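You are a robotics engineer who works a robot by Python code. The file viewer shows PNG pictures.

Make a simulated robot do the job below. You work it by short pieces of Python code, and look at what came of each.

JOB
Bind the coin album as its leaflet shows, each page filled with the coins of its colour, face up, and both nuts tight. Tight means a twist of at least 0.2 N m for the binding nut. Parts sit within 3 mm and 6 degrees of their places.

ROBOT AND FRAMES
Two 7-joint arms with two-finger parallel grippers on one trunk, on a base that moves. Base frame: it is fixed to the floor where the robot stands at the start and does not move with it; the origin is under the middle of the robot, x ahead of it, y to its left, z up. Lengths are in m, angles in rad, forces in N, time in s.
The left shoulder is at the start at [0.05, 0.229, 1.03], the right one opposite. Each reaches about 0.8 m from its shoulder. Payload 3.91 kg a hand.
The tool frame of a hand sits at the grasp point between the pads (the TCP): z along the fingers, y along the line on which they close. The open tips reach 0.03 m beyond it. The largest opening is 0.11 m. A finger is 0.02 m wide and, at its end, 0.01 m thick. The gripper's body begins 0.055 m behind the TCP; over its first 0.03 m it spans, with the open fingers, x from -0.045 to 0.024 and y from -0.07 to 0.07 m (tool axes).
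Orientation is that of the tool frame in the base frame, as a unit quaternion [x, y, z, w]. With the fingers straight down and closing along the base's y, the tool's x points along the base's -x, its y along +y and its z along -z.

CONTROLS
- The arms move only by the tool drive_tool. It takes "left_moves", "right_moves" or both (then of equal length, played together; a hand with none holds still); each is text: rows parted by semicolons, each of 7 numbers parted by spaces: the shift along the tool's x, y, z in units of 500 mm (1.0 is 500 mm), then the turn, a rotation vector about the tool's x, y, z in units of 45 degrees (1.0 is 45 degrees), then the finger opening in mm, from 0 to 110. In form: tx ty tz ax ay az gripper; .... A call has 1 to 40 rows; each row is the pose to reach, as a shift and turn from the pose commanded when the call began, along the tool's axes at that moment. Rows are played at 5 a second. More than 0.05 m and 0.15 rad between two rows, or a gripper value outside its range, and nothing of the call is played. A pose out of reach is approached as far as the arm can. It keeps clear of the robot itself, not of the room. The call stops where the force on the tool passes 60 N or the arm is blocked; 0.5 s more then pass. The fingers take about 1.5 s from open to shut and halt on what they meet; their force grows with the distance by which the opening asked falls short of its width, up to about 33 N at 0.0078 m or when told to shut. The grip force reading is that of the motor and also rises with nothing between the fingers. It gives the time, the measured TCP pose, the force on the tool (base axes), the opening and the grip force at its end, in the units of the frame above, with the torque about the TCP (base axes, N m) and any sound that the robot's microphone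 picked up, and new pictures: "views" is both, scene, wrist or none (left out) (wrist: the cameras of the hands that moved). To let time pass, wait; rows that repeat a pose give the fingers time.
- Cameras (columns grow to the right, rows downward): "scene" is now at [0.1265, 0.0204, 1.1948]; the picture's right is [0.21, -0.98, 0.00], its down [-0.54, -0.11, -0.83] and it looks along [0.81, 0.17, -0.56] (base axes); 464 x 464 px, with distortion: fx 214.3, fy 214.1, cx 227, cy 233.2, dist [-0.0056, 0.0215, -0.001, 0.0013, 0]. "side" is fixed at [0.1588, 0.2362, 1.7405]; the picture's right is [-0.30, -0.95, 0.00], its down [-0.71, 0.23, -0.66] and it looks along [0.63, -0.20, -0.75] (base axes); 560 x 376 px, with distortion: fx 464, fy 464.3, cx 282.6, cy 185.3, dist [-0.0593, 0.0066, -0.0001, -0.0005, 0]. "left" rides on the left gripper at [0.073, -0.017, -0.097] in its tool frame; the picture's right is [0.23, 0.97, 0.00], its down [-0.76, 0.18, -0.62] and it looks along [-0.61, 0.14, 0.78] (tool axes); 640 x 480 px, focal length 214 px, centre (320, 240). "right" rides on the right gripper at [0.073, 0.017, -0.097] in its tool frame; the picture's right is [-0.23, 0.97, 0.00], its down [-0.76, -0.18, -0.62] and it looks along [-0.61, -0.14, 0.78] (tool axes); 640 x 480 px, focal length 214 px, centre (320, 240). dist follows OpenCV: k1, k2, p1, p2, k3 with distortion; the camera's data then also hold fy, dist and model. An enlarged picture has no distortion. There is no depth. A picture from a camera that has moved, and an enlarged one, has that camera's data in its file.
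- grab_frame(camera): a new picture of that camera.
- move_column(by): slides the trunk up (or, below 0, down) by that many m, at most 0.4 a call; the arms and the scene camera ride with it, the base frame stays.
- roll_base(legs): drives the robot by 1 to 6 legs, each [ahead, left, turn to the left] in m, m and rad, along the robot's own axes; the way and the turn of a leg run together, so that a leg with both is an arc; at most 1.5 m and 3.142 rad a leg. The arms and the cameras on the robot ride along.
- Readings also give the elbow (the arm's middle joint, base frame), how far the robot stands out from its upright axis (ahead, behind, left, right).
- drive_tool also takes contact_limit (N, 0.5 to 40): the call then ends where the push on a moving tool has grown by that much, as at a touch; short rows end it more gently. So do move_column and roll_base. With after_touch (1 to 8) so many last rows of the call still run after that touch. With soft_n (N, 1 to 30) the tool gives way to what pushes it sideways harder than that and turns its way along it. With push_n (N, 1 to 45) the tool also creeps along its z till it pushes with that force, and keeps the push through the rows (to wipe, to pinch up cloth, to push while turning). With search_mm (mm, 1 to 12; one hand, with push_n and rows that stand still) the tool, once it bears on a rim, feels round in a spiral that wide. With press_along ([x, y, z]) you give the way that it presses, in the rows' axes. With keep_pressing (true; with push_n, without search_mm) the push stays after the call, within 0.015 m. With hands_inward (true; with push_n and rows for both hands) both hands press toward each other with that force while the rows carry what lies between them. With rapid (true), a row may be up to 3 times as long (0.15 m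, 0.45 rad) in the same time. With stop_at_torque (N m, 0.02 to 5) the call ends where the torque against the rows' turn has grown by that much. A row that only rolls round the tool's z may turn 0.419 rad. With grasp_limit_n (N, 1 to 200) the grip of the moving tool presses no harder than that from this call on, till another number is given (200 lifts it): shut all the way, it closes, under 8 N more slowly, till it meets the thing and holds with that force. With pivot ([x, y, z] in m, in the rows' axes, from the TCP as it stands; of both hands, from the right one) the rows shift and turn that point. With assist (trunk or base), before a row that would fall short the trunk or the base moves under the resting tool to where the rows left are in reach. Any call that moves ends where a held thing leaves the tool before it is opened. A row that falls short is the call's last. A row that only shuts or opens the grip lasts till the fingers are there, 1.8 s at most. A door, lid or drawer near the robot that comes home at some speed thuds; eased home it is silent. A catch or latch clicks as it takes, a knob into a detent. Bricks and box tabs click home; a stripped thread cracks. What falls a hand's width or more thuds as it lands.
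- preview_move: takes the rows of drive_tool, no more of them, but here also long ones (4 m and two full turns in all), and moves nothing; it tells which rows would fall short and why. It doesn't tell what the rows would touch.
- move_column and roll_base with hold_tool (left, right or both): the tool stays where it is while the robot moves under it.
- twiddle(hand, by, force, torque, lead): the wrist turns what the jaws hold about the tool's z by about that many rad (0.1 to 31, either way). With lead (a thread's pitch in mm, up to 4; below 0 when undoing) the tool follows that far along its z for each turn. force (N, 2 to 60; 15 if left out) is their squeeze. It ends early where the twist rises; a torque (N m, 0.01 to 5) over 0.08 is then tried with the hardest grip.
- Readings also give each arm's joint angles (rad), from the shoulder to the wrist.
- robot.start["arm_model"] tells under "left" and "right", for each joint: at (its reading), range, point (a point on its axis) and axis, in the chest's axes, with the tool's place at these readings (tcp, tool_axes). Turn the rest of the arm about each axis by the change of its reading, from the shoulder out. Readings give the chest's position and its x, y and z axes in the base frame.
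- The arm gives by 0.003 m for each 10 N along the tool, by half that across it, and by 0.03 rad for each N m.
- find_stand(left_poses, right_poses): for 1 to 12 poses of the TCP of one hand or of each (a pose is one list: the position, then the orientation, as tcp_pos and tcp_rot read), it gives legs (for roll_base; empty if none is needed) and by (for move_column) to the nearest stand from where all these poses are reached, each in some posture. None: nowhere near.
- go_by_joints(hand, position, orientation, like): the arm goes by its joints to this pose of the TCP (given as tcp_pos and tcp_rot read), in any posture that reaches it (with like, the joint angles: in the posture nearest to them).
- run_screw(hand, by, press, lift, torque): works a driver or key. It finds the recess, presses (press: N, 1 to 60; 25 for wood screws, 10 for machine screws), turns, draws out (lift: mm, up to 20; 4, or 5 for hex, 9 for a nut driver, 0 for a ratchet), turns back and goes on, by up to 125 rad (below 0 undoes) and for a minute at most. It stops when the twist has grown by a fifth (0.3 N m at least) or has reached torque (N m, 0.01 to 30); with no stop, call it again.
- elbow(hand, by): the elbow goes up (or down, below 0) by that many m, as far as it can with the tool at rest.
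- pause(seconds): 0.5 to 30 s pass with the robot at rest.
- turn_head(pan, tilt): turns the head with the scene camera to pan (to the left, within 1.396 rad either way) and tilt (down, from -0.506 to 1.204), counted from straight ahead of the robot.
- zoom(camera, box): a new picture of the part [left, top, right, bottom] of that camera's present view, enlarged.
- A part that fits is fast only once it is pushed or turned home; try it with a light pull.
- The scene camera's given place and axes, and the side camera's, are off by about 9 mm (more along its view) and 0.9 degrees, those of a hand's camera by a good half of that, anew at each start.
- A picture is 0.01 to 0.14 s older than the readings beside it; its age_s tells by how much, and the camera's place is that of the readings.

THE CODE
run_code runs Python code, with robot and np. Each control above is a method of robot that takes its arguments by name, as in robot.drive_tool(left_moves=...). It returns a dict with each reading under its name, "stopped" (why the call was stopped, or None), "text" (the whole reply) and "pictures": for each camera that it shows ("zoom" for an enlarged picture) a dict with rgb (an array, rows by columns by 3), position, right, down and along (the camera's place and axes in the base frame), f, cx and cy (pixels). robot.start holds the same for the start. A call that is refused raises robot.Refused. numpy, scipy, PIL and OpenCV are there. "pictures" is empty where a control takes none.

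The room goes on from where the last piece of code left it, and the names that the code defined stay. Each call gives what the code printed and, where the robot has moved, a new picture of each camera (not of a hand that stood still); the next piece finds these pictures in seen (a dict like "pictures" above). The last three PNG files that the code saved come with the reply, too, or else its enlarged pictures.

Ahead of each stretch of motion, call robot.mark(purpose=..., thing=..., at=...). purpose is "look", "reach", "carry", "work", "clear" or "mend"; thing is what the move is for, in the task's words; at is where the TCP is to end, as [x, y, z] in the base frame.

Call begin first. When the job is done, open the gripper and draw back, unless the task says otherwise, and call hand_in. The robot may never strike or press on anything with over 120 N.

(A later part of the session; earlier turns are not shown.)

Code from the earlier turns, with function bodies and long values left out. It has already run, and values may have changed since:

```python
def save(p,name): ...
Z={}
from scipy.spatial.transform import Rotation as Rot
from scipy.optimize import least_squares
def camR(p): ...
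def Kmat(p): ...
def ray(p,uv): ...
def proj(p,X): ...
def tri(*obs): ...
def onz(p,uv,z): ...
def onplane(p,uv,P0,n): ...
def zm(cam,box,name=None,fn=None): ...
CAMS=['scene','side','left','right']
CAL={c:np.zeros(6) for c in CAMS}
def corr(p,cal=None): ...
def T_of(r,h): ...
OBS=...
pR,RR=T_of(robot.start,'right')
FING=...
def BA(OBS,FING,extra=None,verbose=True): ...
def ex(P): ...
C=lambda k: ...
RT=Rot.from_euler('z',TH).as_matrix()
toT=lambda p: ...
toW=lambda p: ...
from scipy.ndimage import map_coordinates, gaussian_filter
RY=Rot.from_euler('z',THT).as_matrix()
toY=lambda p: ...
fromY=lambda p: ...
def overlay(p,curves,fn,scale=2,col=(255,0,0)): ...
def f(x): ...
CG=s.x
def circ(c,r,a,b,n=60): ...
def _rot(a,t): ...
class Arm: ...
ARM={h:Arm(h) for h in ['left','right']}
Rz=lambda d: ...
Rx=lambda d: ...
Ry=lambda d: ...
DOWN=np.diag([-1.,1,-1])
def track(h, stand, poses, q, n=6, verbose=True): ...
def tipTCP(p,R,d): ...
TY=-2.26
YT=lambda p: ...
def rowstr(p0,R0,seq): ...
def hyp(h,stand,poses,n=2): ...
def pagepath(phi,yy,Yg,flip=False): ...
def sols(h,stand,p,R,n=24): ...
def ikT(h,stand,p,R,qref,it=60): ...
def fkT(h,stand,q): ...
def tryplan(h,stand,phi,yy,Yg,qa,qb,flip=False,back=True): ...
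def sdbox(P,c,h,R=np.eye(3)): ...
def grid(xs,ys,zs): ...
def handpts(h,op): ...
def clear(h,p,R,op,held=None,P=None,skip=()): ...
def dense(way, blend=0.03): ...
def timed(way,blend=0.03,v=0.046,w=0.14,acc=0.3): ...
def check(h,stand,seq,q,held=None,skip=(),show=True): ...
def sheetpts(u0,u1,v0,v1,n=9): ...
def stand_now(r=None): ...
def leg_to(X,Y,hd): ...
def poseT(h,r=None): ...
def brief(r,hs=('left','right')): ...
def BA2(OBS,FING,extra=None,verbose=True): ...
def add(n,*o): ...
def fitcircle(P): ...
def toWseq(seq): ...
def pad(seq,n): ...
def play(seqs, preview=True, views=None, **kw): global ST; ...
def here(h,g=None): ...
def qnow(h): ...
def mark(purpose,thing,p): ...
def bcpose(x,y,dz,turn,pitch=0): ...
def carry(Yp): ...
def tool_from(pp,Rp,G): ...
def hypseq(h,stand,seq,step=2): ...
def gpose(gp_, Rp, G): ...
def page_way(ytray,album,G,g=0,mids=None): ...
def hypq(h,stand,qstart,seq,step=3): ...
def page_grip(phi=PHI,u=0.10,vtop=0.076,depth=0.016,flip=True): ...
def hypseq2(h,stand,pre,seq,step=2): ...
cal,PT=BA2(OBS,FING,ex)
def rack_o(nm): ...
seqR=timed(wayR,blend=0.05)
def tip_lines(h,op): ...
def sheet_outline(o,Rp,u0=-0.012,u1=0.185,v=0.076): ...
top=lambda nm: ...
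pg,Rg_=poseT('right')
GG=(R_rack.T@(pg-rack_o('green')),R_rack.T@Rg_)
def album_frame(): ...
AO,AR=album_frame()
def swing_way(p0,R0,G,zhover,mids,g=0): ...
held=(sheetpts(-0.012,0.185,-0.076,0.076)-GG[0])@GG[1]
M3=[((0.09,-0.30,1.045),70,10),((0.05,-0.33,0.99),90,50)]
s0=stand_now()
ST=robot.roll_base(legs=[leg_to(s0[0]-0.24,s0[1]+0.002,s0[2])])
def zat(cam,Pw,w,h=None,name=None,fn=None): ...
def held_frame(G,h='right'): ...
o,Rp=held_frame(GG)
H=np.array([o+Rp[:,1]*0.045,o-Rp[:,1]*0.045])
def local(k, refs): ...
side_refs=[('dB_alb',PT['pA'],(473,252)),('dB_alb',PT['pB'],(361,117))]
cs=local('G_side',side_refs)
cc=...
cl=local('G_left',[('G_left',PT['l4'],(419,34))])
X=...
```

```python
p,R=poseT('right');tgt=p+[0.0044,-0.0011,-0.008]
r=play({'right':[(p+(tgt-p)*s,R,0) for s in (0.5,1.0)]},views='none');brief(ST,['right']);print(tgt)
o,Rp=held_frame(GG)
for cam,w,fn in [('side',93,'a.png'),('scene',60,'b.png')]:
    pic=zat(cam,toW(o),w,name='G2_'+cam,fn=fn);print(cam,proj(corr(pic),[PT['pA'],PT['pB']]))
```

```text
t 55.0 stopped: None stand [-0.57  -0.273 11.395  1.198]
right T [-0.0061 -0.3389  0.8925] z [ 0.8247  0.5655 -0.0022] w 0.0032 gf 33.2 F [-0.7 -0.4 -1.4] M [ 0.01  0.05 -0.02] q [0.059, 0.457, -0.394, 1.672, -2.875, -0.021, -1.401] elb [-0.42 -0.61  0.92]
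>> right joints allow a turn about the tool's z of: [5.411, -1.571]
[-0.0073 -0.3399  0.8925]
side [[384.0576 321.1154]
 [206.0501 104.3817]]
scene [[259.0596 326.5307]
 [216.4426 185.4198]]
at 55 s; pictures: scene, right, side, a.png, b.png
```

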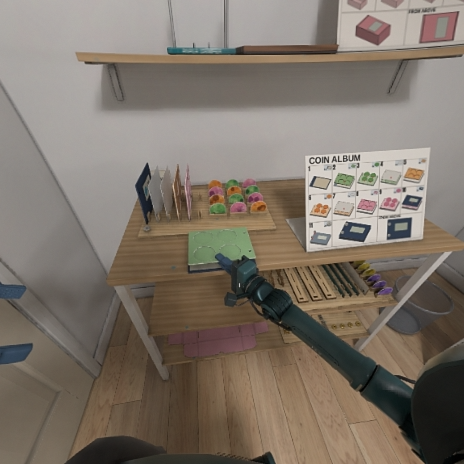

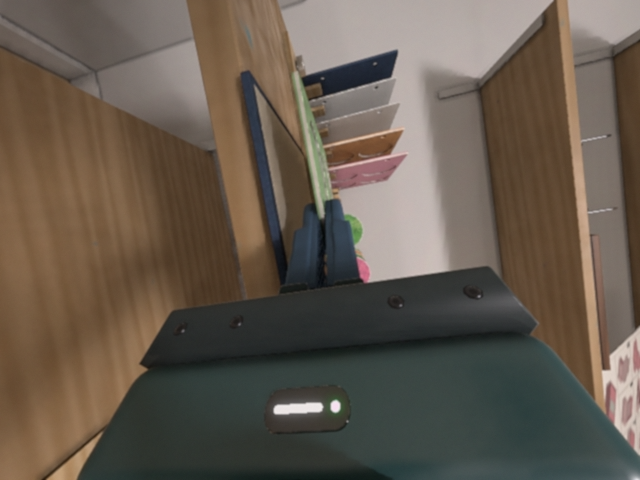

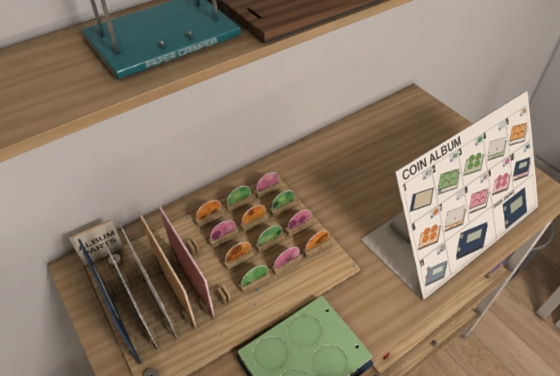

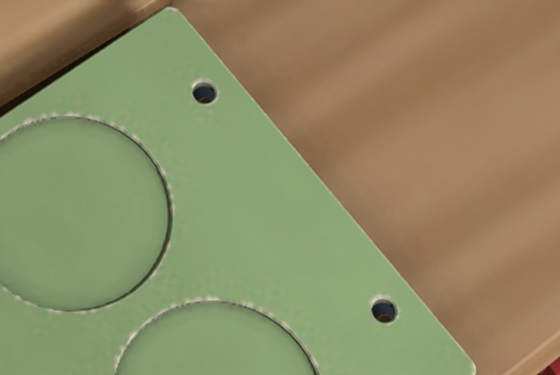

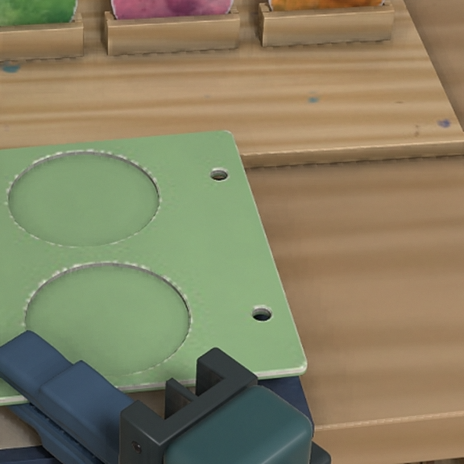

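```python
import io,contextlib
def quiet(f,*a,**k):
    with contextlib.redirect_stdout(io.StringIO()): return f(*a,**k)
scene_refs=[('sG1',PT['pA'],(335.5,215)),('sG1',PT['pB'],(321,168.5)),('sG1',PT['l1'],(324,246)),('sG1',PT['l2'],(303,167)),('G_scene',PT['spot3'],(313,107))]
cs=quiet(local,'G2_side',side_refs);cc=quiet(local,'G2_scene',scene_refs)
E=[]
for nm,a,b in [('A',(384.5,310),(262,313)),('B',(204.5,92.5),(219.5,174))]:
    X2,e2=tri((cs,a),(cc,b));X1=onz(cs,a,0.894);print(nm,toT(X2),e2,toT(X1),'post',toT(PT['p'+nm]));E.append(toT(PT['p'+nm])-toT(X1))
print(E)
```

```text
A [ 0.0276 -0.4226  0.896 ] [0.2, 0.2] [ 0.028  -0.4232  0.894 ] post [ 0.0275 -0.4234  0.887 ]
B [ 0.1173 -0.4238  0.8952] [0.2, 0.2] [ 0.1177 -0.424   0.894 ] post [ 0.1167 -0.4242  0.8876]
[array([-0.0005, -0.0002, -0.007 ]), array([-0.001 , -0.0002, -0.0064])]
at 55 s; pictures: none, as the robot has not moved
```

```python
def lower_rows(G,dxy,dz,tilt,n=8,g=0):
    o,Rp=held_frame(G);rows=[]
    for s in np.linspace(0,1,n+1)[1:]:
        R=Rot.from_rotvec(-AR[:,1]*np.radians(tilt)*s).as_matrix()@Rp
        rows.append((*tool_from(o+np.r_[np.array(dxy)*min(1,s*n),-dz*s],R,G),g))
    return rows
rows=lower_rows(GG,(-0.0006,-0.0004),0.018,5)
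print(rows[-1][0])
r=play({'right':rows},contact_limit=4,views='none');brief(ST,['right'])
o,Rp=held_frame(GG);print(o)
zat('side',toW(o),93,fn='a.png');zat('left',toW(o+0.06*Rp[:,0]),100,fn='b.png')
```

```text
[-0.0067 -0.3396  0.8818]
t 57.4 stopped: stopped in row 8 (right hand): the force on the tool changed by as much as was asked; the commanded pose now lies on the row's line, as far along as the tool got stand [-0.57  -0.272 11.395  1.198]
right T [-0.0073 -0.3399  0.882 ] z [0.8257 0.5624 0.0449] w 0.0032 gf 32.5 F [-0.7  0.  -0.3] M [0.01 0.05 0.02] q [0.075, 0.476, -0.45, 1.611, -2.534, -0.141, -1.653] elb [-0.41 -0.61  0.92]
>> right joints allow a turn about the tool's z of: [5.236, -1.571]
>> stopped in row 8 (right hand): the force on the tool changed by as much as was asked; the commanded pose now lies on the row's line, as far along as the tool got
[ 0.0758 -0.4243  0.8753]
at 57 s; pictures: scene, right, side, a.png, b.png
```

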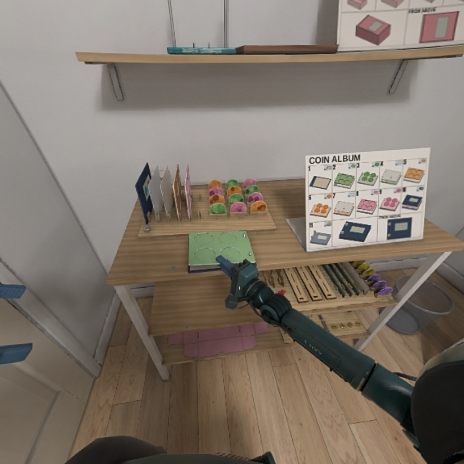

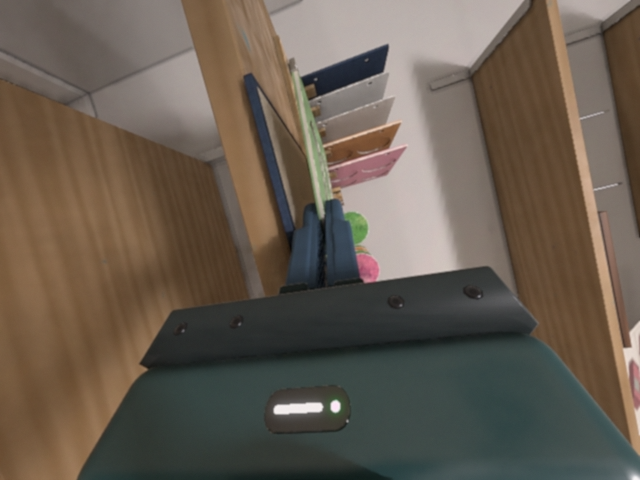

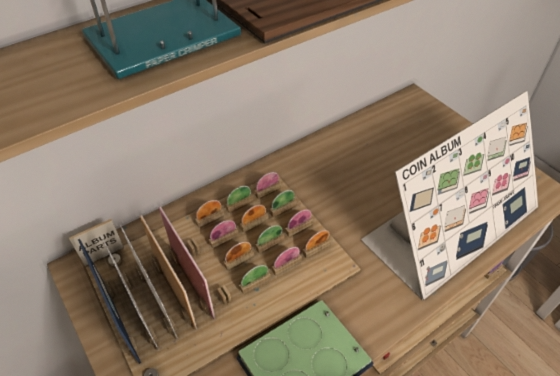

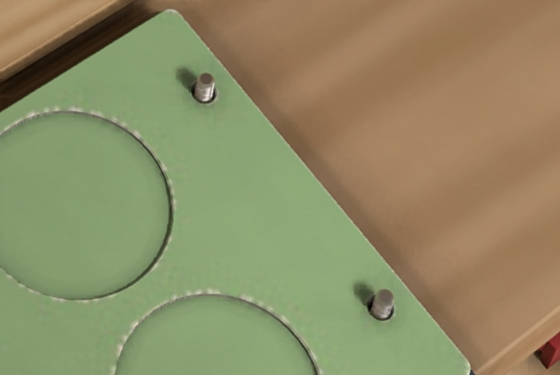

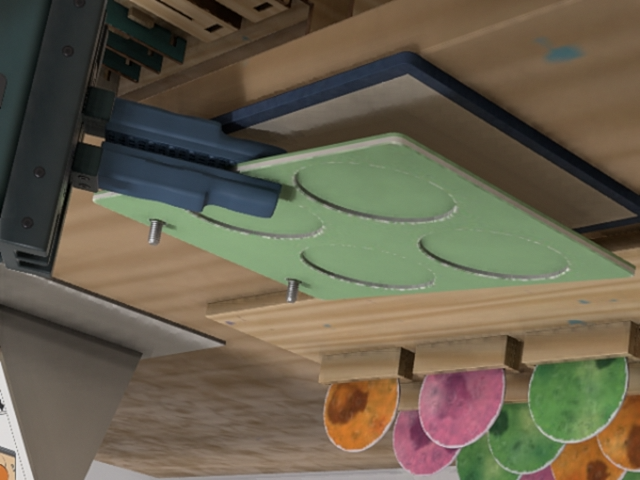

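```python
def coin_c(i,j): return YT([CG[0]+i*CG[4],CG[1]-j*CG[5],0.8985])
CON=np.array([-0.002,0,0.0245])
def coin_pick(i,j,al=30):
    R=Rz(TY)@Ry(-al)@DOWN;return coin_c(i,j)-R@CON,R
p,R=poseT('right');z=R[:,2];up=np.array([0,0,1.])
cp,cR=coin_pick(0,0)
STEP=0.24
pre=cp-cR[:,2]*0.055+[-STEP,0,0]
rel=[(p+up*0.003,R,9),(p+up*0.0035,R,9),(p+up*0.003-z*0.006,R,9),(p+up*0.001-z*0.014,R,9),(p-up*0.002-z*0.023,R,9)]
p1=p-up*0.002-z*0.023
way=[(p1,R,9),(p1-z*0.025,R,12,0.5),(p1-z*0.04+up*0.05,Rot.from_rotvec(Rot.from_matrix(cR@R.T).as_rotvec()*0.15).as_matrix()@R,30),(pre+[-0.02,0,0.02],cR,70),(pre,cR,70)]
seq=rel+timed(way,blend=0.025)
check('right',stand_now(),seq[6:],qnow('right'),skip=('green',))
print(robot.preview_move(right_moves=rowstr(*T_of(ST,'right'),toWseq(seq)))['text'],len(seq))
```

```text
16 rows; ikerr 0.0 mm; margin 0.23@7; fing 9 album@0; body 59 album@0; cam 161 album@0; wrist 106 album@0; arm 141 album@0 | q [ 1.17  0.71 -1.28  1.87 -2.37  1.54 -1.83]
every row is in reach 22
at 57 s; pictures: scene, side
```

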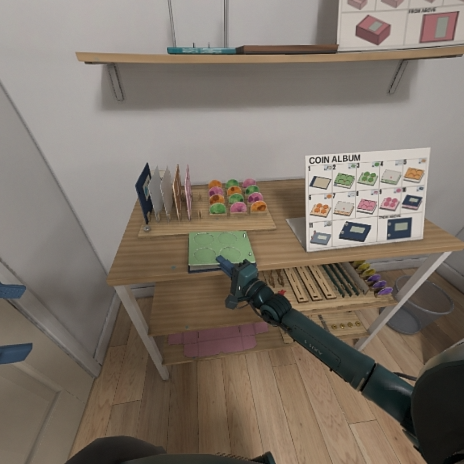

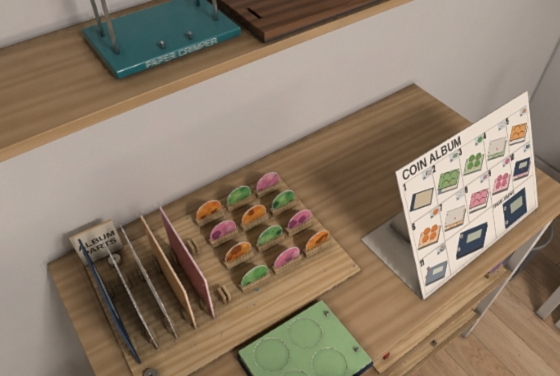

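```python
mark('clear','green page',pre)
r=play({'right':seq});brief(ST,['right'])
zm('side',[225,285,385,376],'dG3','a.png')
zm('right',[150,0,490,260],'rG3','b.png')
zm('scene',[180,205,270,295],'sG3','c.png')
```

```text
t 62.4 stopped: None stand [-0.57  -0.272 11.395  1.197]
right T [-0.0176 -0.3457  0.9648] z [ 0.5002 -0.0242 -0.8656] w 0.0698 gf 0.1 F [ 0.5 -0.3  0.7] M [ 0.    0.03 -0.01] q [0.93, 0.613, -0.974, 1.859, -2.529, 1.686, -1.993] elb [-0.23 -0.61  1.05]
>> right joints allow a turn about the tool's z of: [5.236, -1.222]
at 62 s; pictures: scene, right, side, a.png, b.png, c.png
```

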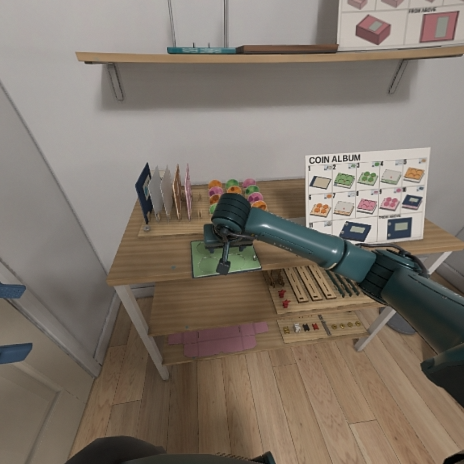

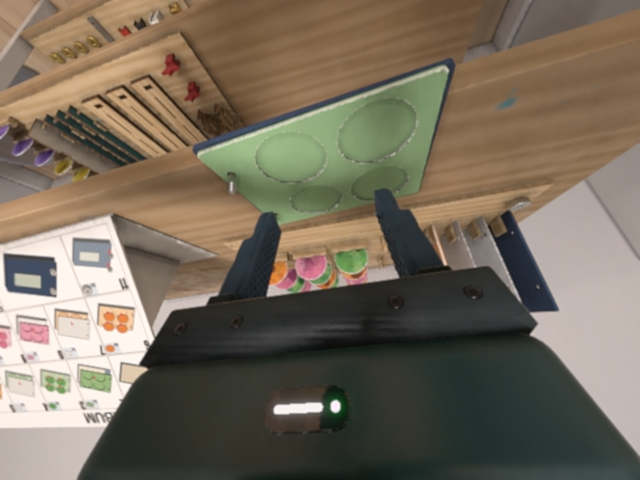

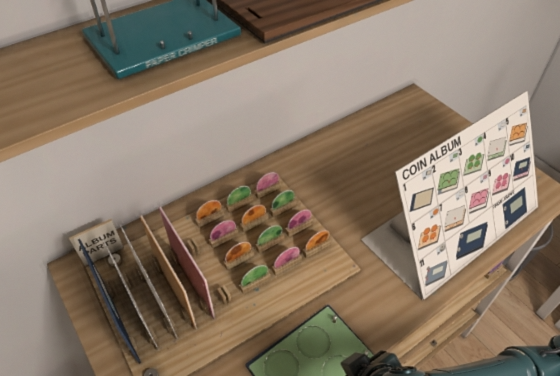

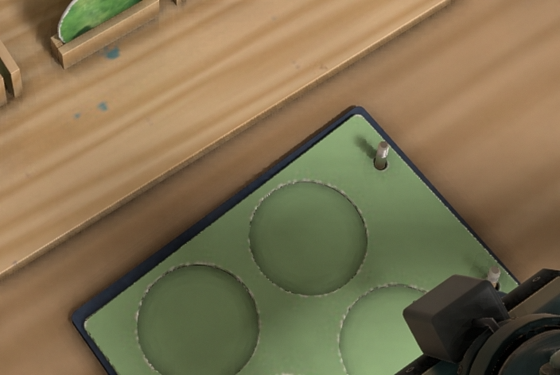

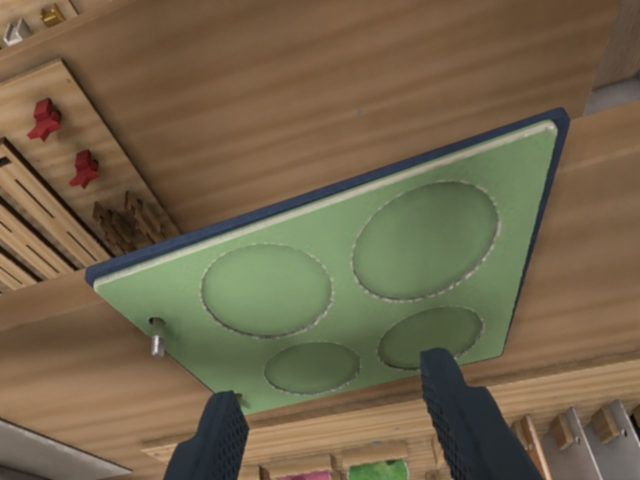

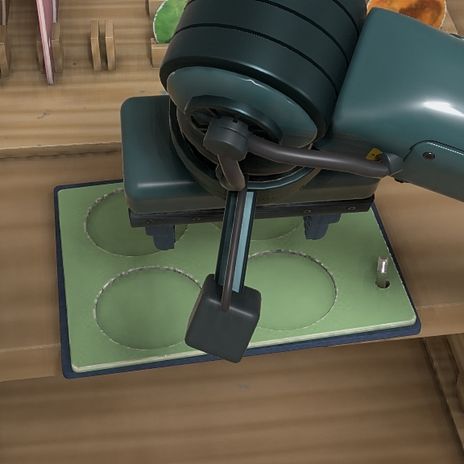

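```python
cs=quiet(local,'dG3',side_refs);cc=quiet(local,'sG3',scene_refs);cr=C('rG3')
print('post A',*[toT(x) if i==0 else x for i,x in enumerate(tri((cc,(384,261)),(cr,(158,354))))],toT(onz(cc,(384,261),0.887)),toT(onz(cr,(158,354),0.887)),toT(onz(cs,(496,270),0.887)))
print('post B',toT(onz(cs,(384,147),0.887)))
from scipy.ndimage import gaussian_filter
def prep(p,s=1.0):
    if '_g' not in p: p['_g']=gaussian_filter(np.asarray(p['rgb']).astype(np.float32),(s,s,0))
    return p['_g']
def samp(img,uv): return np.stack([map_coordinates(img[...,k],[uv[...,1],uv[...,0]],order=1,mode='nearest') for k in range(3)],-1)
def rimpts(c,cen,r,a,b,span=0.004,n=72,mode='bright',ang=None):
    t=np.linspace(0,2*np.pi,n,endpoint=False) if ang is None else np.radians(np.linspace(ang[0],ang[1],n));rr=r+np.linspace(-span,span,41)
    D=np.outer(np.cos(t),a)+np.outer(np.sin(t),b);P=cen+rr[None,:,None]*D[:,None,:]
    uv=proj(c,P.reshape(-1,3)).reshape(n,41,2);I=samp(prep(c),uv);H,W=c['rgb'].shape[:2]
    ok=(uv[...,0].min(1)>1)&(uv[...,0].max(1)<W-2)&(uv[...,1].min(1)>1)&(uv[...,1].max(1)<H-2)
    if mode=='edge': S=np.linalg.norm(np.gradient(I,axis=1),axis=2)
    else: L=I.sum(2);S=np.abs(L-np.median(L,1,keepdims=True))
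    k=S[:,2:-2].argmax(1)+2
    return uv[np.arange(n),k][ok],S[np.arange(n),k][ok]
def robust_circle(P,r=None):
    c0,r0=fitcircle(P)
    f=(lambda x:np.linalg.norm(P-x[:2],axis=1)-x[2]) if r is None else (lambda x:np.linalg.norm(P-x[:2],axis=1)-r)
    s=least_squares(f,np.r_[np.median(P,0)*0+c0,r0],loss='cauchy',f_scale=0.0004);e=f(s.x)
    return s.x[:2],(s.x[2] if r is None else r),np.mean(np.abs(e)<0.0007)
def pocket(c,guess,z,r=0.0337,span=0.004,fixed=False):
    g=np.array([guess[0],guess[1],z])
    for sp in (span,0.002):
        uv,S=rimpts(c,toW(g),r,RT[:,0],RT[:,1],span=sp)
        P=np.array([toT(onz(c,x,z))[:2] for x in uv]);xy,rr,q=robust_circle(P,r if fixed else None);g[:2]=xy
    return np.round(np.r_[xy,rr,q],4)
zp=0.8655
for c,nm,uvs in [(cs,'side',[(308,238),(198,325)]),(cr,'right',[(267,291),(427,241),(312,369),(431,338)]),(cc,'scene',[(148,308)])]:
    for uv in uvs: print(nm,pocket(c,toT(onz(c,uv,zp)),zp,span=0.006))
```

```text
post A [ 0.0123 -0.4329  0.8901] [2.8, 2.8] [ 0.0116 -0.4341  0.887 ] [ 0.02   -0.4364  0.887 ] [ 0.0123 -0.4352  0.887 ]
post B [ 0.1014 -0.4318  0.887 ]
side [ 0.0919 -0.3712  0.0319  1.    ]
side [ 0.0884 -0.2932  0.0319  1.    ]
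right [ 0.0248 -0.3757  0.0337  0.5417]
right [ 0.0153 -0.2935  0.0354  0.5417]
right [ 0.102  -0.3708  0.0338  0.5278]
right [ 0.0977 -0.2907  0.0319  0.7222]
scene [ 0.0163 -0.2939  0.032   0.7083]
at 62 s; pictures: none, as the robot has not moved
```

```python
Rv=Ry(-12)@DOWN
mark('mend','album',(-0.0235,-0.345,0.878))
way=[here('right',70),((-0.055,-0.345,0.925),Rv,70),((-0.055,-0.345,0.878),Rv,70,0.5)]
seq=timed(way,blend=0.015)
r=play({'right':seq},views='none');brief(ST,['right'])
if r is not None and not r['stopped']:
    r=play({'right':[(np.array([x,-0.345,0.878]),Rv,70) for x in np.linspace(-0.05,-0.024,6)]},contact_limit=6);brief(ST,['right'])
    zm('side',[225,285,385,376],'dG4','a.png');zm('right',[150,0,490,260],'rG4','b.png')
```

```text
t 64.2 stopped: None stand [-0.57  -0.272 11.395  1.197]
right T [-0.0555 -0.3449  0.8791] z [ 0.2034 -0.0007 -0.9791] w 0.0698 gf 0.1 F [-0.7 -0.2  0.5] M [-0.01  0.01 -0.01] q [0.833, 0.59, -0.998, 1.726, -2.337, 1.649, -2.059] elb [-0.24 -0.6   1.03]
>> right joints allow a turn about the tool's z of: [5.411, -1.047]
t 65.8 stopped: None stand [-0.57  -0.272 11.395  1.197]
right T [-0.023  -0.3464  0.8793] z [ 0.2137  0.0012 -0.9769] w 0.0698 gf 0.1 F [-1.2 -0.7 -0.4] M [-0.03  0.01  0.  ] q [0.876, 0.564, -0.998, 1.6, -2.327, 1.599, -2.133] elb [-0.24 -0.59  1.03]
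>> right joints allow a turn about the tool's z of: [5.411, -1.047]
at 66 s; pictures: scene, right, side, a.png, b.png
```

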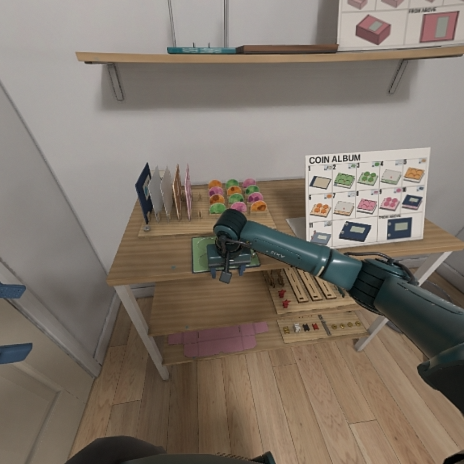

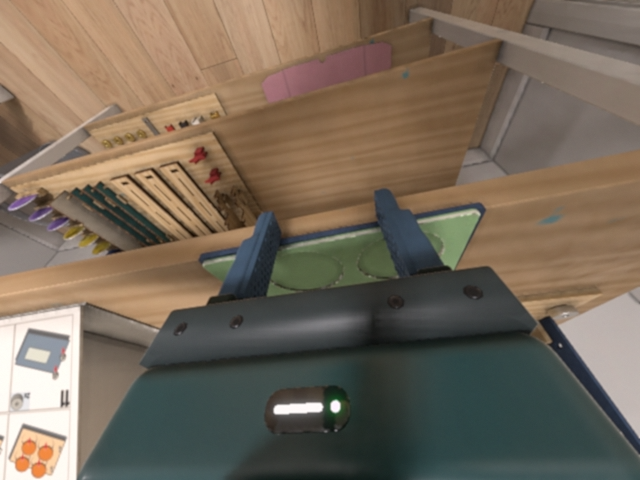

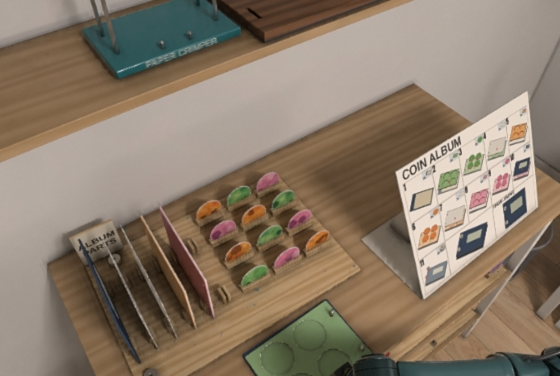

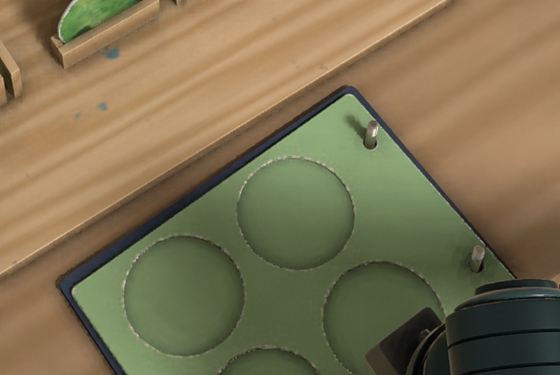

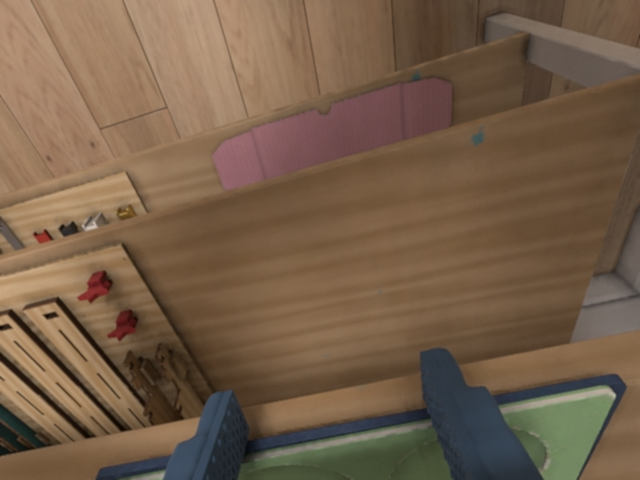

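```python
cs=quiet(local,'dG4',side_refs)
print(toT(onz(cs,(479,251),0.887)),toT(onz(cs,(373,127),0.887)))
for uv in [(296,213),(183,295),(383,318)]: print(pocket(cs,toT(onz(cs,uv,zp)),zp,r=0.032,span=0.004))
mark('reach','green coin',cp)
p,R,_=here('right')
seq=timed([(p,R,70),(p+[-0.005,0,0.035],R,70,0.7),(pre,cR,70)],blend=0.015)
r=play({'right':seq},views='none');brief(ST,['right'])
if r is not None and not r['stopped']:
    s0=stand_now()
    ST=robot.roll_base(legs=[leg_to(s0[0]+STEP,s0[1],s0[2])]);brief(ST)
    zm('right',[200,100,440,280],'rC0','a.png')
    zm('side',[225,285,385,376],'dC0','b.png')
```

```text
[ 0.0254 -0.4348  0.887 ] [ 0.1144 -0.4345  0.887 ]
[ 0.1071 -0.3743  0.0337  1.    ]
[ 0.1059 -0.2965  0.0337  1.    ]
[ 0.0326 -0.3744  0.0319  0.5636]
t 67.6 stopped: None stand [-0.569 -0.274 11.395  1.199]
right T [-0.0201 -0.345   0.9665] z [ 0.4948 -0.0237 -0.8687] w 0.0698 gf 0.0 F [-0.6  0.3 -0.5] M [-0.   -0.01  0.01] q [0.944, 0.62, -0.993, 1.861, -2.513, 1.681, -1.977] elb [-0.23 -0.61  1.05]
>> right joints allow a turn about the tool's z of: [5.236, -1.222]
t 69.7 stopped: None stand [-0.331 -0.273 11.613  1.198]
left T [0.0014 0.0045 1.0685] z [ 0.355  -0.5639 -0.7456] w 0.11 gf 0.1 F [-0.1  0.1 -0.4] M [ 0.02 -0.02  0.02] q [1.791, 1.403, -1.759, 2.243, -1.21, 0.901, 2.655] elb [-0.32  0.27  1.21]
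right T [ 0.2195 -0.343   0.9661] z [ 0.4955 -0.0203 -0.8684] w 0.0698 gf 0.1 F [ 0.9  1.1 -0.6] M [-0.   -0.01  0.02] q [0.942, 0.621, -0.993, 1.864, -2.515, 1.679, -1.976] elb [ 0.01 -0.61  1.05]
at 70 s; pictures: scene, right, left, side, a.png, b.png
```

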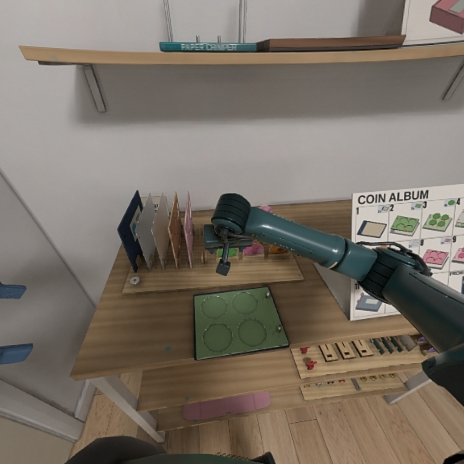

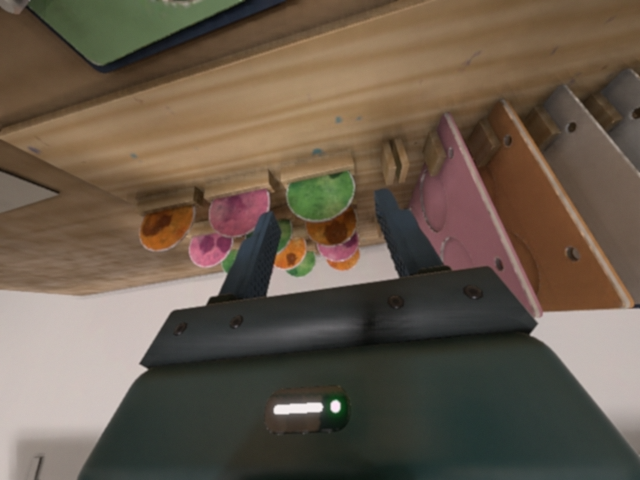

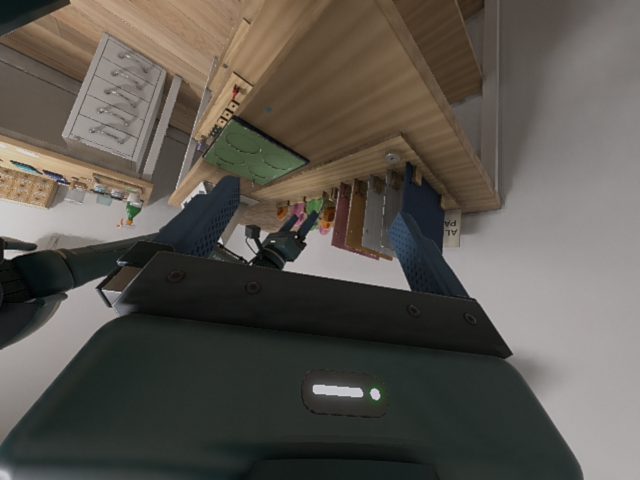

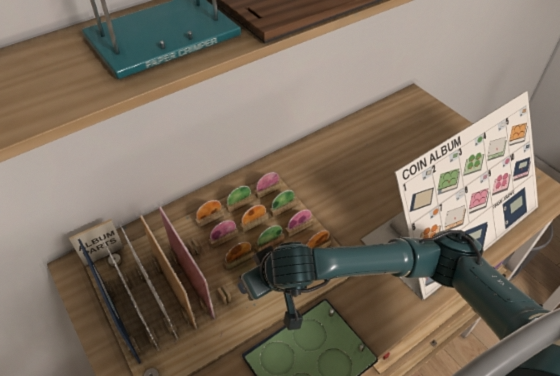

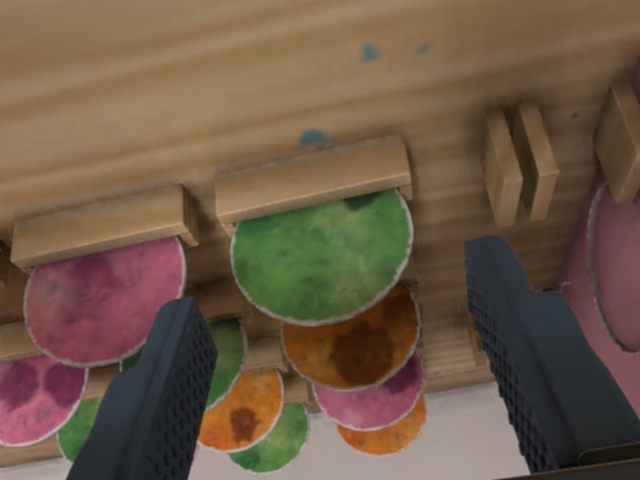

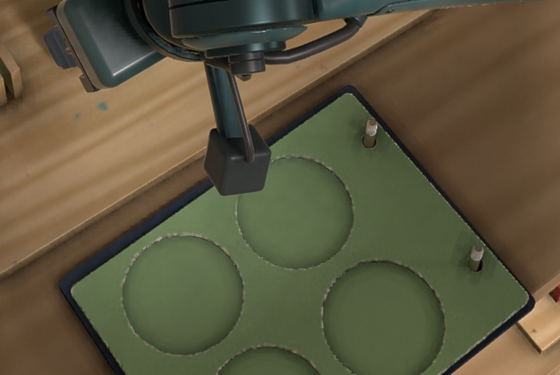

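```python
Z['C_right']=dict(seen['right']);Z['C_right']['cam']='right'
zm('right',[0,90,180,225],'rC0b','a.png')
zm('right',[420,60,640,320],'rC0c','b.png')
print(proj(C('rC0'),[PT['spot1'],PT['spot4']]),proj(C('rC0b'),[PT['spot2'],PT['spot3'],PT['trayFR'],PT['plateBL']]),proj(C('rC0c'),[PT['oHoleU'],PT['i1HoleL'],PT['oNearBot'],PT['pNearBot']]))
pR2,RR2=T_of(ST,'right');hw=ST['right_gripper_width']/2
print(proj(C('rC0'),[pR2+RR2@[sx*.009,sy*hw,.03] for sy in(-1,1) for sx in (1,-1)]))
```

```text
[[308.6016 121.9514]
 [364.8585  32.5806]] [[112.7157 187.1644]
 [466.1515 210.9247]
 [-28.6181 133.994 ]
 [194.4267 352.5274]] [[515.9884 341.7446]
 [512.5465 107.4534]
 [384.5921  58.6131]
 [280.4738  84.24  ]]
[[189.5041 283.3903]
 [213.0494 338.0588]
 [457.5558 226.6428]
 [463.2176 289.2084]]
at 70 s; pictures: a.png, b.png
```

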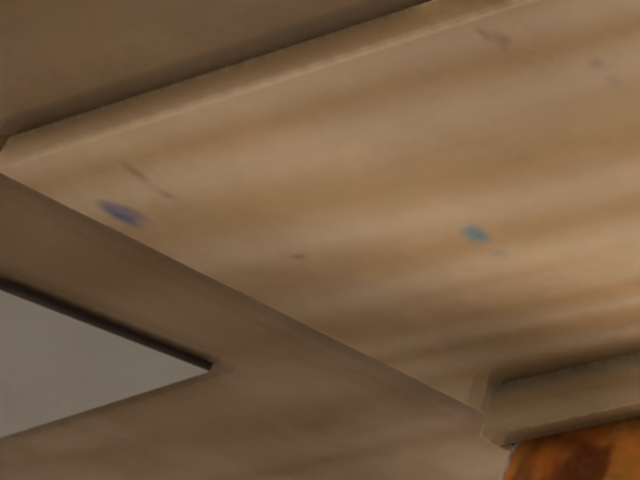

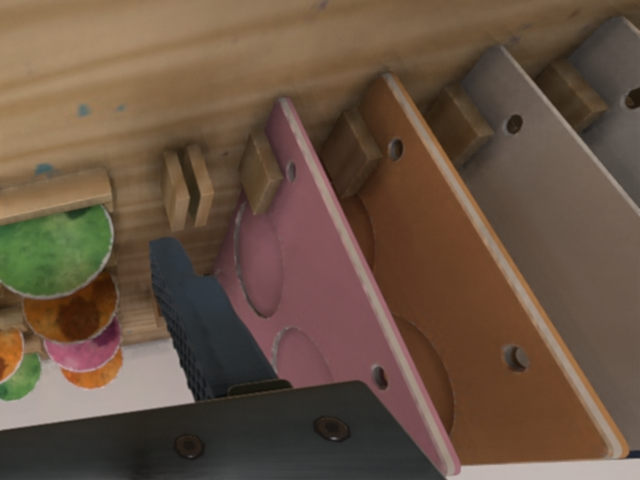

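```python
def BA3(OBS,FING,extra=None,verbose=True):
    names=list(OBS);keys=sorted({k for n in names for k,_,_ in OBS[n]}|{f[0] for f in FING});ki={k:i for i,k in enumerate(keys)}
    R0s=np.array([camR(Z[k]) for k in keys]);P0s=np.array([Z[k]['position'] for k in keys]);ci=np.array([CAMS.index(Z[k]['cam']) for k in keys]);fs=np.array([Z[k]['f'] for k in keys])
    gk=[(Z[k]['cam'],)+tuple(np.round(Z[k]['position'],3)) for k in keys];gs=sorted(set(gk));gi=np.array([gs.index(g) for g in gk]);ng=len(gs)
    gsig=np.array([[1e-5]*6 if g[0]=='side' else [.001]*3+[.003]*3 for g in gs])
    def norm(k,u,v):
        o,d=ray(Z[k],(u,v));c=camR(Z[k]).T@d;return c[:2]/c[2]
    ok=np.array([ki[k] for n in names for k,u,v in OBS[n]]+[ki[f[0]] for f in FING]);op=np.array([i for i,n in enumerate(names) for _ in OBS[n]])
    on=np.array([norm(k,u,v) for n in names for k,u,v in OBS[n]]+[norm(*f[:3]) for f in FING]);sg=np.r_[np.full(len(op),1.2),np.full(len(FING),2.)]
    rigid=np.r_[np.zeros(len(op),bool),[Z[f[0]]['cam'] in('left','right') for f in FING]]
    lab=[(n,k) for n in names for k,_,_ in OBS[n]]+[('fing',f[0]) for f in FING]
    X0=np.array([tri(*[(corr(Z[k]),(u,v)) for k,u,v in OBS[n]])[0] for n in names])
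    x0=np.r_[np.concatenate([CAL[c] for c in CAMS]),0.009,0.03,np.zeros(ng*6),X0.ravel()]
    sig=np.array([[.005,.005,.008,.01,.01,.01]]*2+[[.003,.003,.005,.007,.007,.007]]*2)
    def f(x):
        cal=x[:24].reshape(4,6);xf,zf=x[24:26];dg=x[26:26+6*ng].reshape(-1,6);X=x[26+6*ng:].reshape(-1,3)
        d=cal[ci[ok]]+(dg*gsig/0.01)[gi[ok]]*(~rigid)[:,None]
        Rc=R0s[ok]@Rot.from_rotvec(d[:,3:]).as_matrix();Pc=P0s[ok]+np.einsum('kij,kj->ki',R0s[ok],d[:,:3])
        W=np.vstack([X[op]]+[p+R@[sx*xf,sy*h,zf] for _,_,_,p,R,sx,sy,h in FING])
        c=np.einsum('nij,ni->nj',Rc,W-Pc);e=(c[:,:2]/c[:,2:]-on)*(fs[ok]/sg)[:,None]
        return np.r_[e.ravel(),(cal/sig).ravel(),dg.ravel()/0.01,(xf-.01)/.001,(zf-.03)/.0005,extra(dict(zip(names,X))) if extra else []]
    s=least_squares(f,x0,loss='soft_l1',f_scale=1.5,x_scale=0.01,max_nfev=30)
    e=f(s.x)[:2*len(ok)].reshape(-1,2);cal={c:s.x[6*i:6*i+6].copy() for i,c in enumerate(CAMS)}
    if verbose:
        print('rms',e.std(),s.x[24:26],[(l,np.round(r,1).tolist()) for r,l in zip(e,lab) if np.abs(r).max()>1.8])
        for c in CAMS: print(c,cal[c])
        for g,d in zip(gs,s.x[26:26+6*ng].reshape(-1,6)*gsig/0.01): print(g[0],np.array(g[1:]),np.round(d*1000,1))
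    return cal,dict(zip(names,s.x[26+6*ng:].reshape(-1,3)))
for k,(p_,R_) in [('R0',(pR,RR)),('r0a',(pR,RR)),('rC0',(pR2,RR2)),('C_right',(pR2,RR2))]:
    print(k,R_.T@(Z[k]['position']-p_),R_.T@Z[k]['along'],R_.T@Z[k]['right'],Z[k]['f'],Z[k]['cx'],Z[k]['cy'])
add('spot1',('rC0',313,137));add('spot4',('rC0',369,53));add('spot2',('rC0b',121,213));add('spot3',('rC0b',475,234));add('plateBL',('rC0b',211,371));add('oHoleU',('rC0c',516,358));add('i1HoleL',('rC0c',513,124))
add('gFarTop',('rG0',238,63));add('pFarTop',('rG0',142,94));add('oFarTop',('rG0',53,121));add('spot5',('rG0',304,112),('rB_tray',300,345),('sB_coin',40,116))
FING+=[('rC0',195,297,pR2,RR2,1,-1,hw),('rC0',217,355,pR2,RR2,-1,-1,hw),('rC0',464,241,pR2,RR2,1,1,hw),('rC0',468,305,pR2,RR2,-1,1,hw)]
cal,PT2=BA3(OBS,FING,ex)
for n in ['pA','pB','l2','l4','trayFR','spot1','tabspot','gFarTop','pFarTop','oHoleU']: print(n,toT(PT2[n]),toT(PT[n]) if n in PT else '')
```

```text
R0 [ 0.0762  0.0168 -0.098 ] [-0.6067 -0.1434  0.7818] [-0.229   0.9733  0.0007] 213.6 320.0 240.0
r0a [ 0.0762  0.0168 -0.098 ] [-0.6068 -0.1434  0.7818] [-0.229   0.9733  0.0007] 466.0 -58.2 305.5
rC0 [ 0.0723  0.0176 -0.0978] [-0.6078 -0.1419  0.7814] [-0.2292  0.9734 -0.0016] 569.6 320.0 373.3
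C_right [ 0.0723  0.0176 -0.0978] [-0.6078 -0.1419  0.7814] [-0.2292  0.9734 -0.0016] 213.6 320.0 240.0
rms 0.8349420784460624 [0.0093 0.0299] [(('postN', 'lA_bc'), [0.4, 2.4]), (('gNearTop', 'dA_pages'), [-0.0, 3.1]), (('pNearTop', 'dA_pages'), [0.2, 2.4]), (('fing', 'r0a'), [0.2, 4.3]), (('fing', 'r0b'), [0.2, 2.0]), (('fing', 'r0b'), [3.0, 1.2]), (('fing', 'r0b'), [4.7, 6.0]), (('fing', 'rC0'), [-1.8, -3.7]), (('fing', 'rC0'), [-0.7, -4.8]), (('fing', 'rC0'), [-2.0, -3.9]), (('fing', 'rC0'), [-1.3, -4.0])]
scene [ 0.0065 -0.0022  0.0125  0.0027  0.0074  0.0032]
side [ 0.0052  0.004   0.0047  0.0039  0.0004 -0.011 ]
left [ 0.0009  0.0004 -0.006  -0.0045 -0.0055 -0.0011]
right [-0.0025 -0.0011 -0.0039 -0.0044 -0.004  -0.003 ]
left [0.365 0.241 1.183] [ 0.4  0.8 -0.2 -2.2  1.   0.2]
left [0.504 0.1   1.123] [-0.  -0.2  0.4 -0.2 -0.6  0.4]
left [ 0.573 -0.218  1.354] [ 0.   0.3 -0.4  0.6 -0.8  0.2]
left [ 0.905 -0.167  1.075] [-0.3  1.4  0.3 -2.  -0.9  0.3]
right [ 0.316 -0.126  1.279] [ 0.4  0.4  0.5 -2.6  0.5 -1.5]
right [0.394 0.065 1.449] [-0.   0.7 -0.5 -0.2  0.4 -0.9]
right [0.489 0.11  1.015] [ 0.1 -3.  -0.6  1.6 -1.2 -0.8]
right [0.67  0.196 1.193] [ 0.4 -0.5 -0.6  1.4  0.5  1.3]
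scene [ 0.12  -0.038  1.194] [ 0.5 -0.1  0.2  0.5  0.7 -1.4]
scene [0.126 0.02  1.195] [-0.4  0.1 -0.6 -0.6  0.4  1.3]
scene [0.175 0.048 1.356] [ 0.1  0.   0.6  0.3 -0.5  0.4]
side [0.159 0.236 1.74 ] [ 0.  0.  0.  0.  0. -0.]
pA [ 0.0279 -0.4228  0.8872] [ 0.0275 -0.4234  0.887 ]
pB [ 0.117  -0.4234  0.8881] [ 0.1167 -0.4242  0.8876]
l2 [ 0.1471 -0.4067  0.8616] [ 0.1468 -0.4075  0.8609]
l4 [ 0.0008 -0.2367  0.8627] [ 0.0004 -0.2372  0.8632]
trayFR [ 0.1601 -0.555   0.8657] [ 0.1599 -0.5558  0.8654]
spot1 [ 0.2509 -0.3446  0.8661] [ 0.2507 -0.3454  0.866 ]
tabspot [ 0.0243 -0.1875  0.8561] [ 0.0236 -0.1884  0.8577]
gFarTop [ 0.4384 -0.286   1.0197] [ 0.4385 -0.287   1.0184]
pFarTop [ 0.4398 -0.246   1.0197] [ 0.4408 -0.2469  1.0183]
oHoleU [ 0.2566 -0.2011  0.9886] [ 0.2556 -0.2022  0.9885]
at 70 s; pictures: none, as the robot has not moved
```

```python
def mount(h):
    s=1 if h=='right' else -1
    a=np.array([-0.6070,-0.1428*s,0.7818]);r_=np.array([-0.229*s,0.9734,0]);a/=np.linalg.norm(a);r_-=a*(a@r_);r_/=np.linalg.norm(r_)
    return np.array([0.073,0.0172*s,-0.097]),np.c_[r_,np.cross(a,r_),a]
def tool_of_pic(p):
    t,Rm=mount(p['cam']);R=camR(p)@Rm.T;return np.array(p['position'])-R@t,R
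FING=[(k,u,v,*tool_of_pic(Z[k]),sx,sy,h) if Z[k]['cam'] in('left','right') else (k,u,v,p_,R_,sx,sy,h) for k,u,v,p_,R_,sx,sy,h in FING]
cal,PT2=BA3(OBS,FING,ex)
for n in ['pA','pB','l2','l4','trayFR','spot1','tabspot','gFarTop','pFarTop','oHoleU']: print(n,toT(PT2[n]),toT(PT[n]) if n in PT else '')
```

```text
rms 0.5958697320158568 [0.0091 0.0299] [(('postN', 'lA_bc'), [0.5, 2.2]), (('gNearTop', 'dA_pages'), [0.1, 3.3]), (('pNearTop', 'dA_pages'), [0.3, 2.5]), (('fing', 'r0a'), [-0.2, 2.4]), (('fing', 'r0b'), [1.4, 4.5])]
scene [ 0.0067 -0.0023  0.0128  0.0026  0.0071  0.0029]
side [ 0.0052  0.0032  0.0051  0.0031  0.0004 -0.0114]
left [ 0.0004  0.002  -0.005  -0.0017 -0.005  -0.001 ]
right [-0.0024 -0.0022 -0.004  -0.0053 -0.0042 -0.0042]
left [0.365 0.241 1.183] [ 0.5  0.5 -0.6 -1.4  0.9 -0.3]
left [0.504 0.1   1.123] [ 0.2 -0.6  0.   1.   0.1  0.5]
left [ 0.573 -0.218  1.354] [ 0.2  0.1 -0.5  0.5 -0.2 -0.4]
left [ 0.905 -0.167  1.075] [-0.   0.7  0.  -1.  -0.2  0.3]
right [ 0.316 -0.126  1.279] [ 0.5  0.8  0.7 -3.2  0.3 -0.2]
right [0.394 0.065 1.449] [-0.1  0.9 -0.4 -0.6  0.4 -0.2]
right [0.489 0.11  1.015] [-0.  -2.1 -0.5  1.5 -1.2 -0.2]
right [0.67  0.196 1.193] [ 0.4 -0.1 -0.3  0.7  0.7  1.1]
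scene [ 0.12  -0.038  1.194] [ 0.4 -0.2  0.2  0.5  0.7 -1.4]
scene [0.126 0.02  1.195] [-0.4  0.  -0.6 -0.7  0.4  1.3]
scene [0.175 0.048 1.356] [ 0.1  0.1  0.6  0.4 -0.5  0.4]
side [0.159 0.236 1.74 ] [ 0.  0.  0.  0.  0. -0.]
pA [ 0.028  -0.4229  0.8873] [ 0.0275 -0.4234  0.887 ]
pB [ 0.117  -0.4235  0.8884] [ 0.1167 -0.4242  0.8876]
l2 [ 0.1471 -0.4068  0.8618] [ 0.1468 -0.4075  0.8609]
l4 [ 0.0008 -0.237   0.8629] [ 0.0004 -0.2372  0.8632]
trayFR [ 0.1603 -0.5551  0.8656] [ 0.1599 -0.5558  0.8654]
spot1 [ 0.2509 -0.3447  0.8661] [ 0.2507 -0.3454  0.866 ]
tabspot [ 0.0244 -0.1879  0.856 ] [ 0.0236 -0.1884  0.8577]
gFarTop [ 0.4386 -0.286   1.0196] [ 0.4385 -0.287   1.0184]
pFarTop [ 0.4399 -0.246   1.0196] [ 0.4408 -0.2469  1.0183]
oHoleU [ 0.2565 -0.2012  0.9885] [ 0.2556 -0.2022  0.9885]
at 70 s; pictures: none, as the robot has not moved
```

```python
CAL.update(cal);PT=PT2
side_refs=[('dB_alb',PT['pA'],(473,252)),('dB_alb',PT['pB'],(361,117))]
pic=zm('right',[270,140,375,230],'rC1','a.png')
c=local('rC1',[('rC0',PT['spot1'],(313,137)),('rC0',PT['spot4'],(369,53))])
def face_edge(c,cen,r,a,b,ang,span=0.004,n=60):
    # outermost point where the colour gives way to the white rim
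    t=np.radians(np.linspace(ang[0],ang[1],n));rr=r+np.linspace(-span,span,65)
    D=np.outer(np.cos(t),a)+np.outer(np.sin(t),b);P=cen+rr[None,:,None]*D[:,None,:]
    uv=proj(c,P.reshape(-1,3)).reshape(n,65,2);I=samp(prep(c),uv)
    sat=(I.max(2)-I.min(2))/(I.max(2)+5);m=I.min(2)
    S=np.gradient(m,axis=1)/(m.max(1,keepdims=True)+5)-np.gradient(sat,axis=1)
    k=S[:,2:-2].argmax(1)+2
    return uv[np.arange(n),k]
for dx in (-0.002,0,0.002):
    cen=fromY([CG[0]+dx,CG[1],0.8985])
    uv=face_edge(c,cen,0.031,RY[:,1],RY[:,2],(-20,200))
    P=np.array([toY(onplane(c,x,cen,RY[:,0]))[1:] for x in uv]);print(dx,robust_circle(P))
for nm,uv in [('holder front bottom L',(217,175)),('R',(402,134))]: print(nm,toY(onz(local('rC0',[('rC0',PT['spot1'],(313,137)),('rC0',PT['spot4'],(369,53))]),uv,0.866)))
```

```text
rC1 local fix mrad [-2.1 11.5  0.7] spread [0.4 0.8 0.6]
-0.002 (array([-0.2884,  0.9002]), np.float64(0.030011291695945606), np.float64(1.0))
0 (array([-0.2887,  0.8988]), np.float64(0.030389118944155677), np.float64(1.0))
0.002 (array([-0.2889,  0.8975]), np.float64(0.030704817564512866), np.float64(0.95))
   rC0 local fix mrad [-2.1 11.5  0.7] spread [0.4 0.8 0.6]
holder front bottom L [ 0.0907 -0.3217  0.866 ]
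   rC0 local fix mrad [-2.1 11.5  0.7] spread [0.4 0.8 0.6]
R [ 0.0916 -0.2547  0.866 ]
at 70 s; pictures: a.png
```

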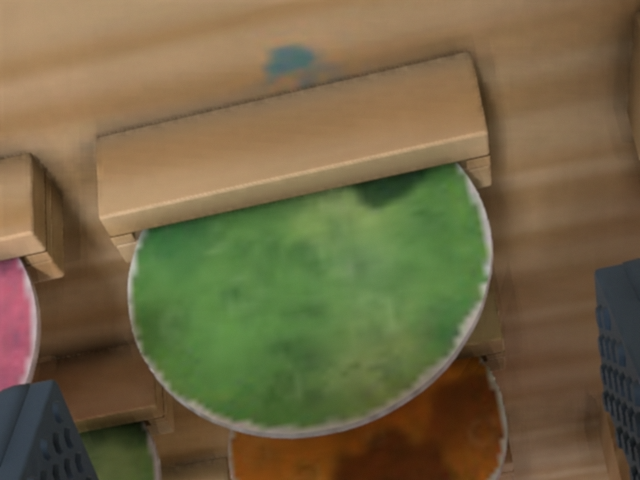

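```python
def follow(h,stand,seq,q,W=None,sub=4,null=0.0,qref=None):
    a=ARM[h];Rb=Rz(stand[2]);ob=np.array([stand[0],stand[1],stand[3]]);q=np.array(q,float);out=[]
    W=np.ones(7) if W is None else np.array(W,float)
    for p,R,g in seq:
        pt,Rt=(p-ob)@Rb,Rb.T@R
        for k in range(sub):
            pp,RR_,P,A_=a.fk(q);e=np.r_[pt-pp,0.3*Rot.from_matrix(Rt@RR_.T).as_rotvec()]
            J=np.vstack([np.cross(A_,pp-P).T,0.3*A_.T]);w=W.copy()
            for _ in range(3):
                Ji=(w[:,None]*J.T)@np.linalg.inv(J@(w[:,None]*J.T)+2e-4*np.eye(6));dq=Ji@e*(0.5 if k<sub-2 else 1)
                if null: dq+=null*(np.eye(7)-Ji@J)@(qref-q)
                bad=((q+dq<a.lim[:,0])|(q+dq>a.lim[:,1]))&(w>0)
                if not bad.any(): break
                w[bad]=0
            q=np.clip(q+dq,a.lim[:,0],a.lim[:,1])
        out.append(q.copy())
    return np.array(out)
q_start=[2.382,0.515,-1.609,1.41,-0.888,2.012,-2.101]
print(follow('right',(-0.333,-0.275,11.5,1.2),seqR,q_start)[-1],'seen [2.042 0.33 -2.206 1.45 -1.691 1.018 1.419]')
sq=timed(swing_way(np.array([0.0992,-0.2827,1.0743]),Rg_,GG,0.899,M3),v=0.04,w=0.12)
print(follow('right',(-0.57,-0.273,11.4,1.2),sq,[1.955,0.323,-2.119,1.286,-1.691,1.044,1.272])[-1],'seen [0.042 0.456 -0.38 1.716 -2.878 0.014 -1.4]')
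sq=timed([(np.array([-0.0176,-0.3457,0.9648]),cR,70),((-0.055,-0.345,0.925),Rv,70),((-0.055,-0.345,0.878),Rv,70,0.5)])
print(follow('right',(-0.57,-0.273,11.4,1.2),sq,[0.93,0.613,-0.974,1.859,-2.529,1.686,-1.993])[-1],'seen [0.833 0.59 -0.998 1.726 -2.337 1.649 -2.059]')
```

```text
[ 2.092   0.2859 -2.3002  1.4437 -1.6163  0.9447  1.4174] seen [2.042 0.33 -2.206 1.45 -1.691 1.018 1.419]
[ 0.0424  0.4558 -0.3828  1.703  -2.8623 -0.0027 -1.4168] seen [0.042 0.456 -0.38 1.716 -2.878 0.014 -1.4]
[ 0.812   0.5824 -0.9816  1.7164 -2.356   1.6434 -2.0734] seen [0.833 0.59 -0.998 1.726 -2.337 1.649 -2.059]
at 70 s; pictures: none, as the robot has not moved
```

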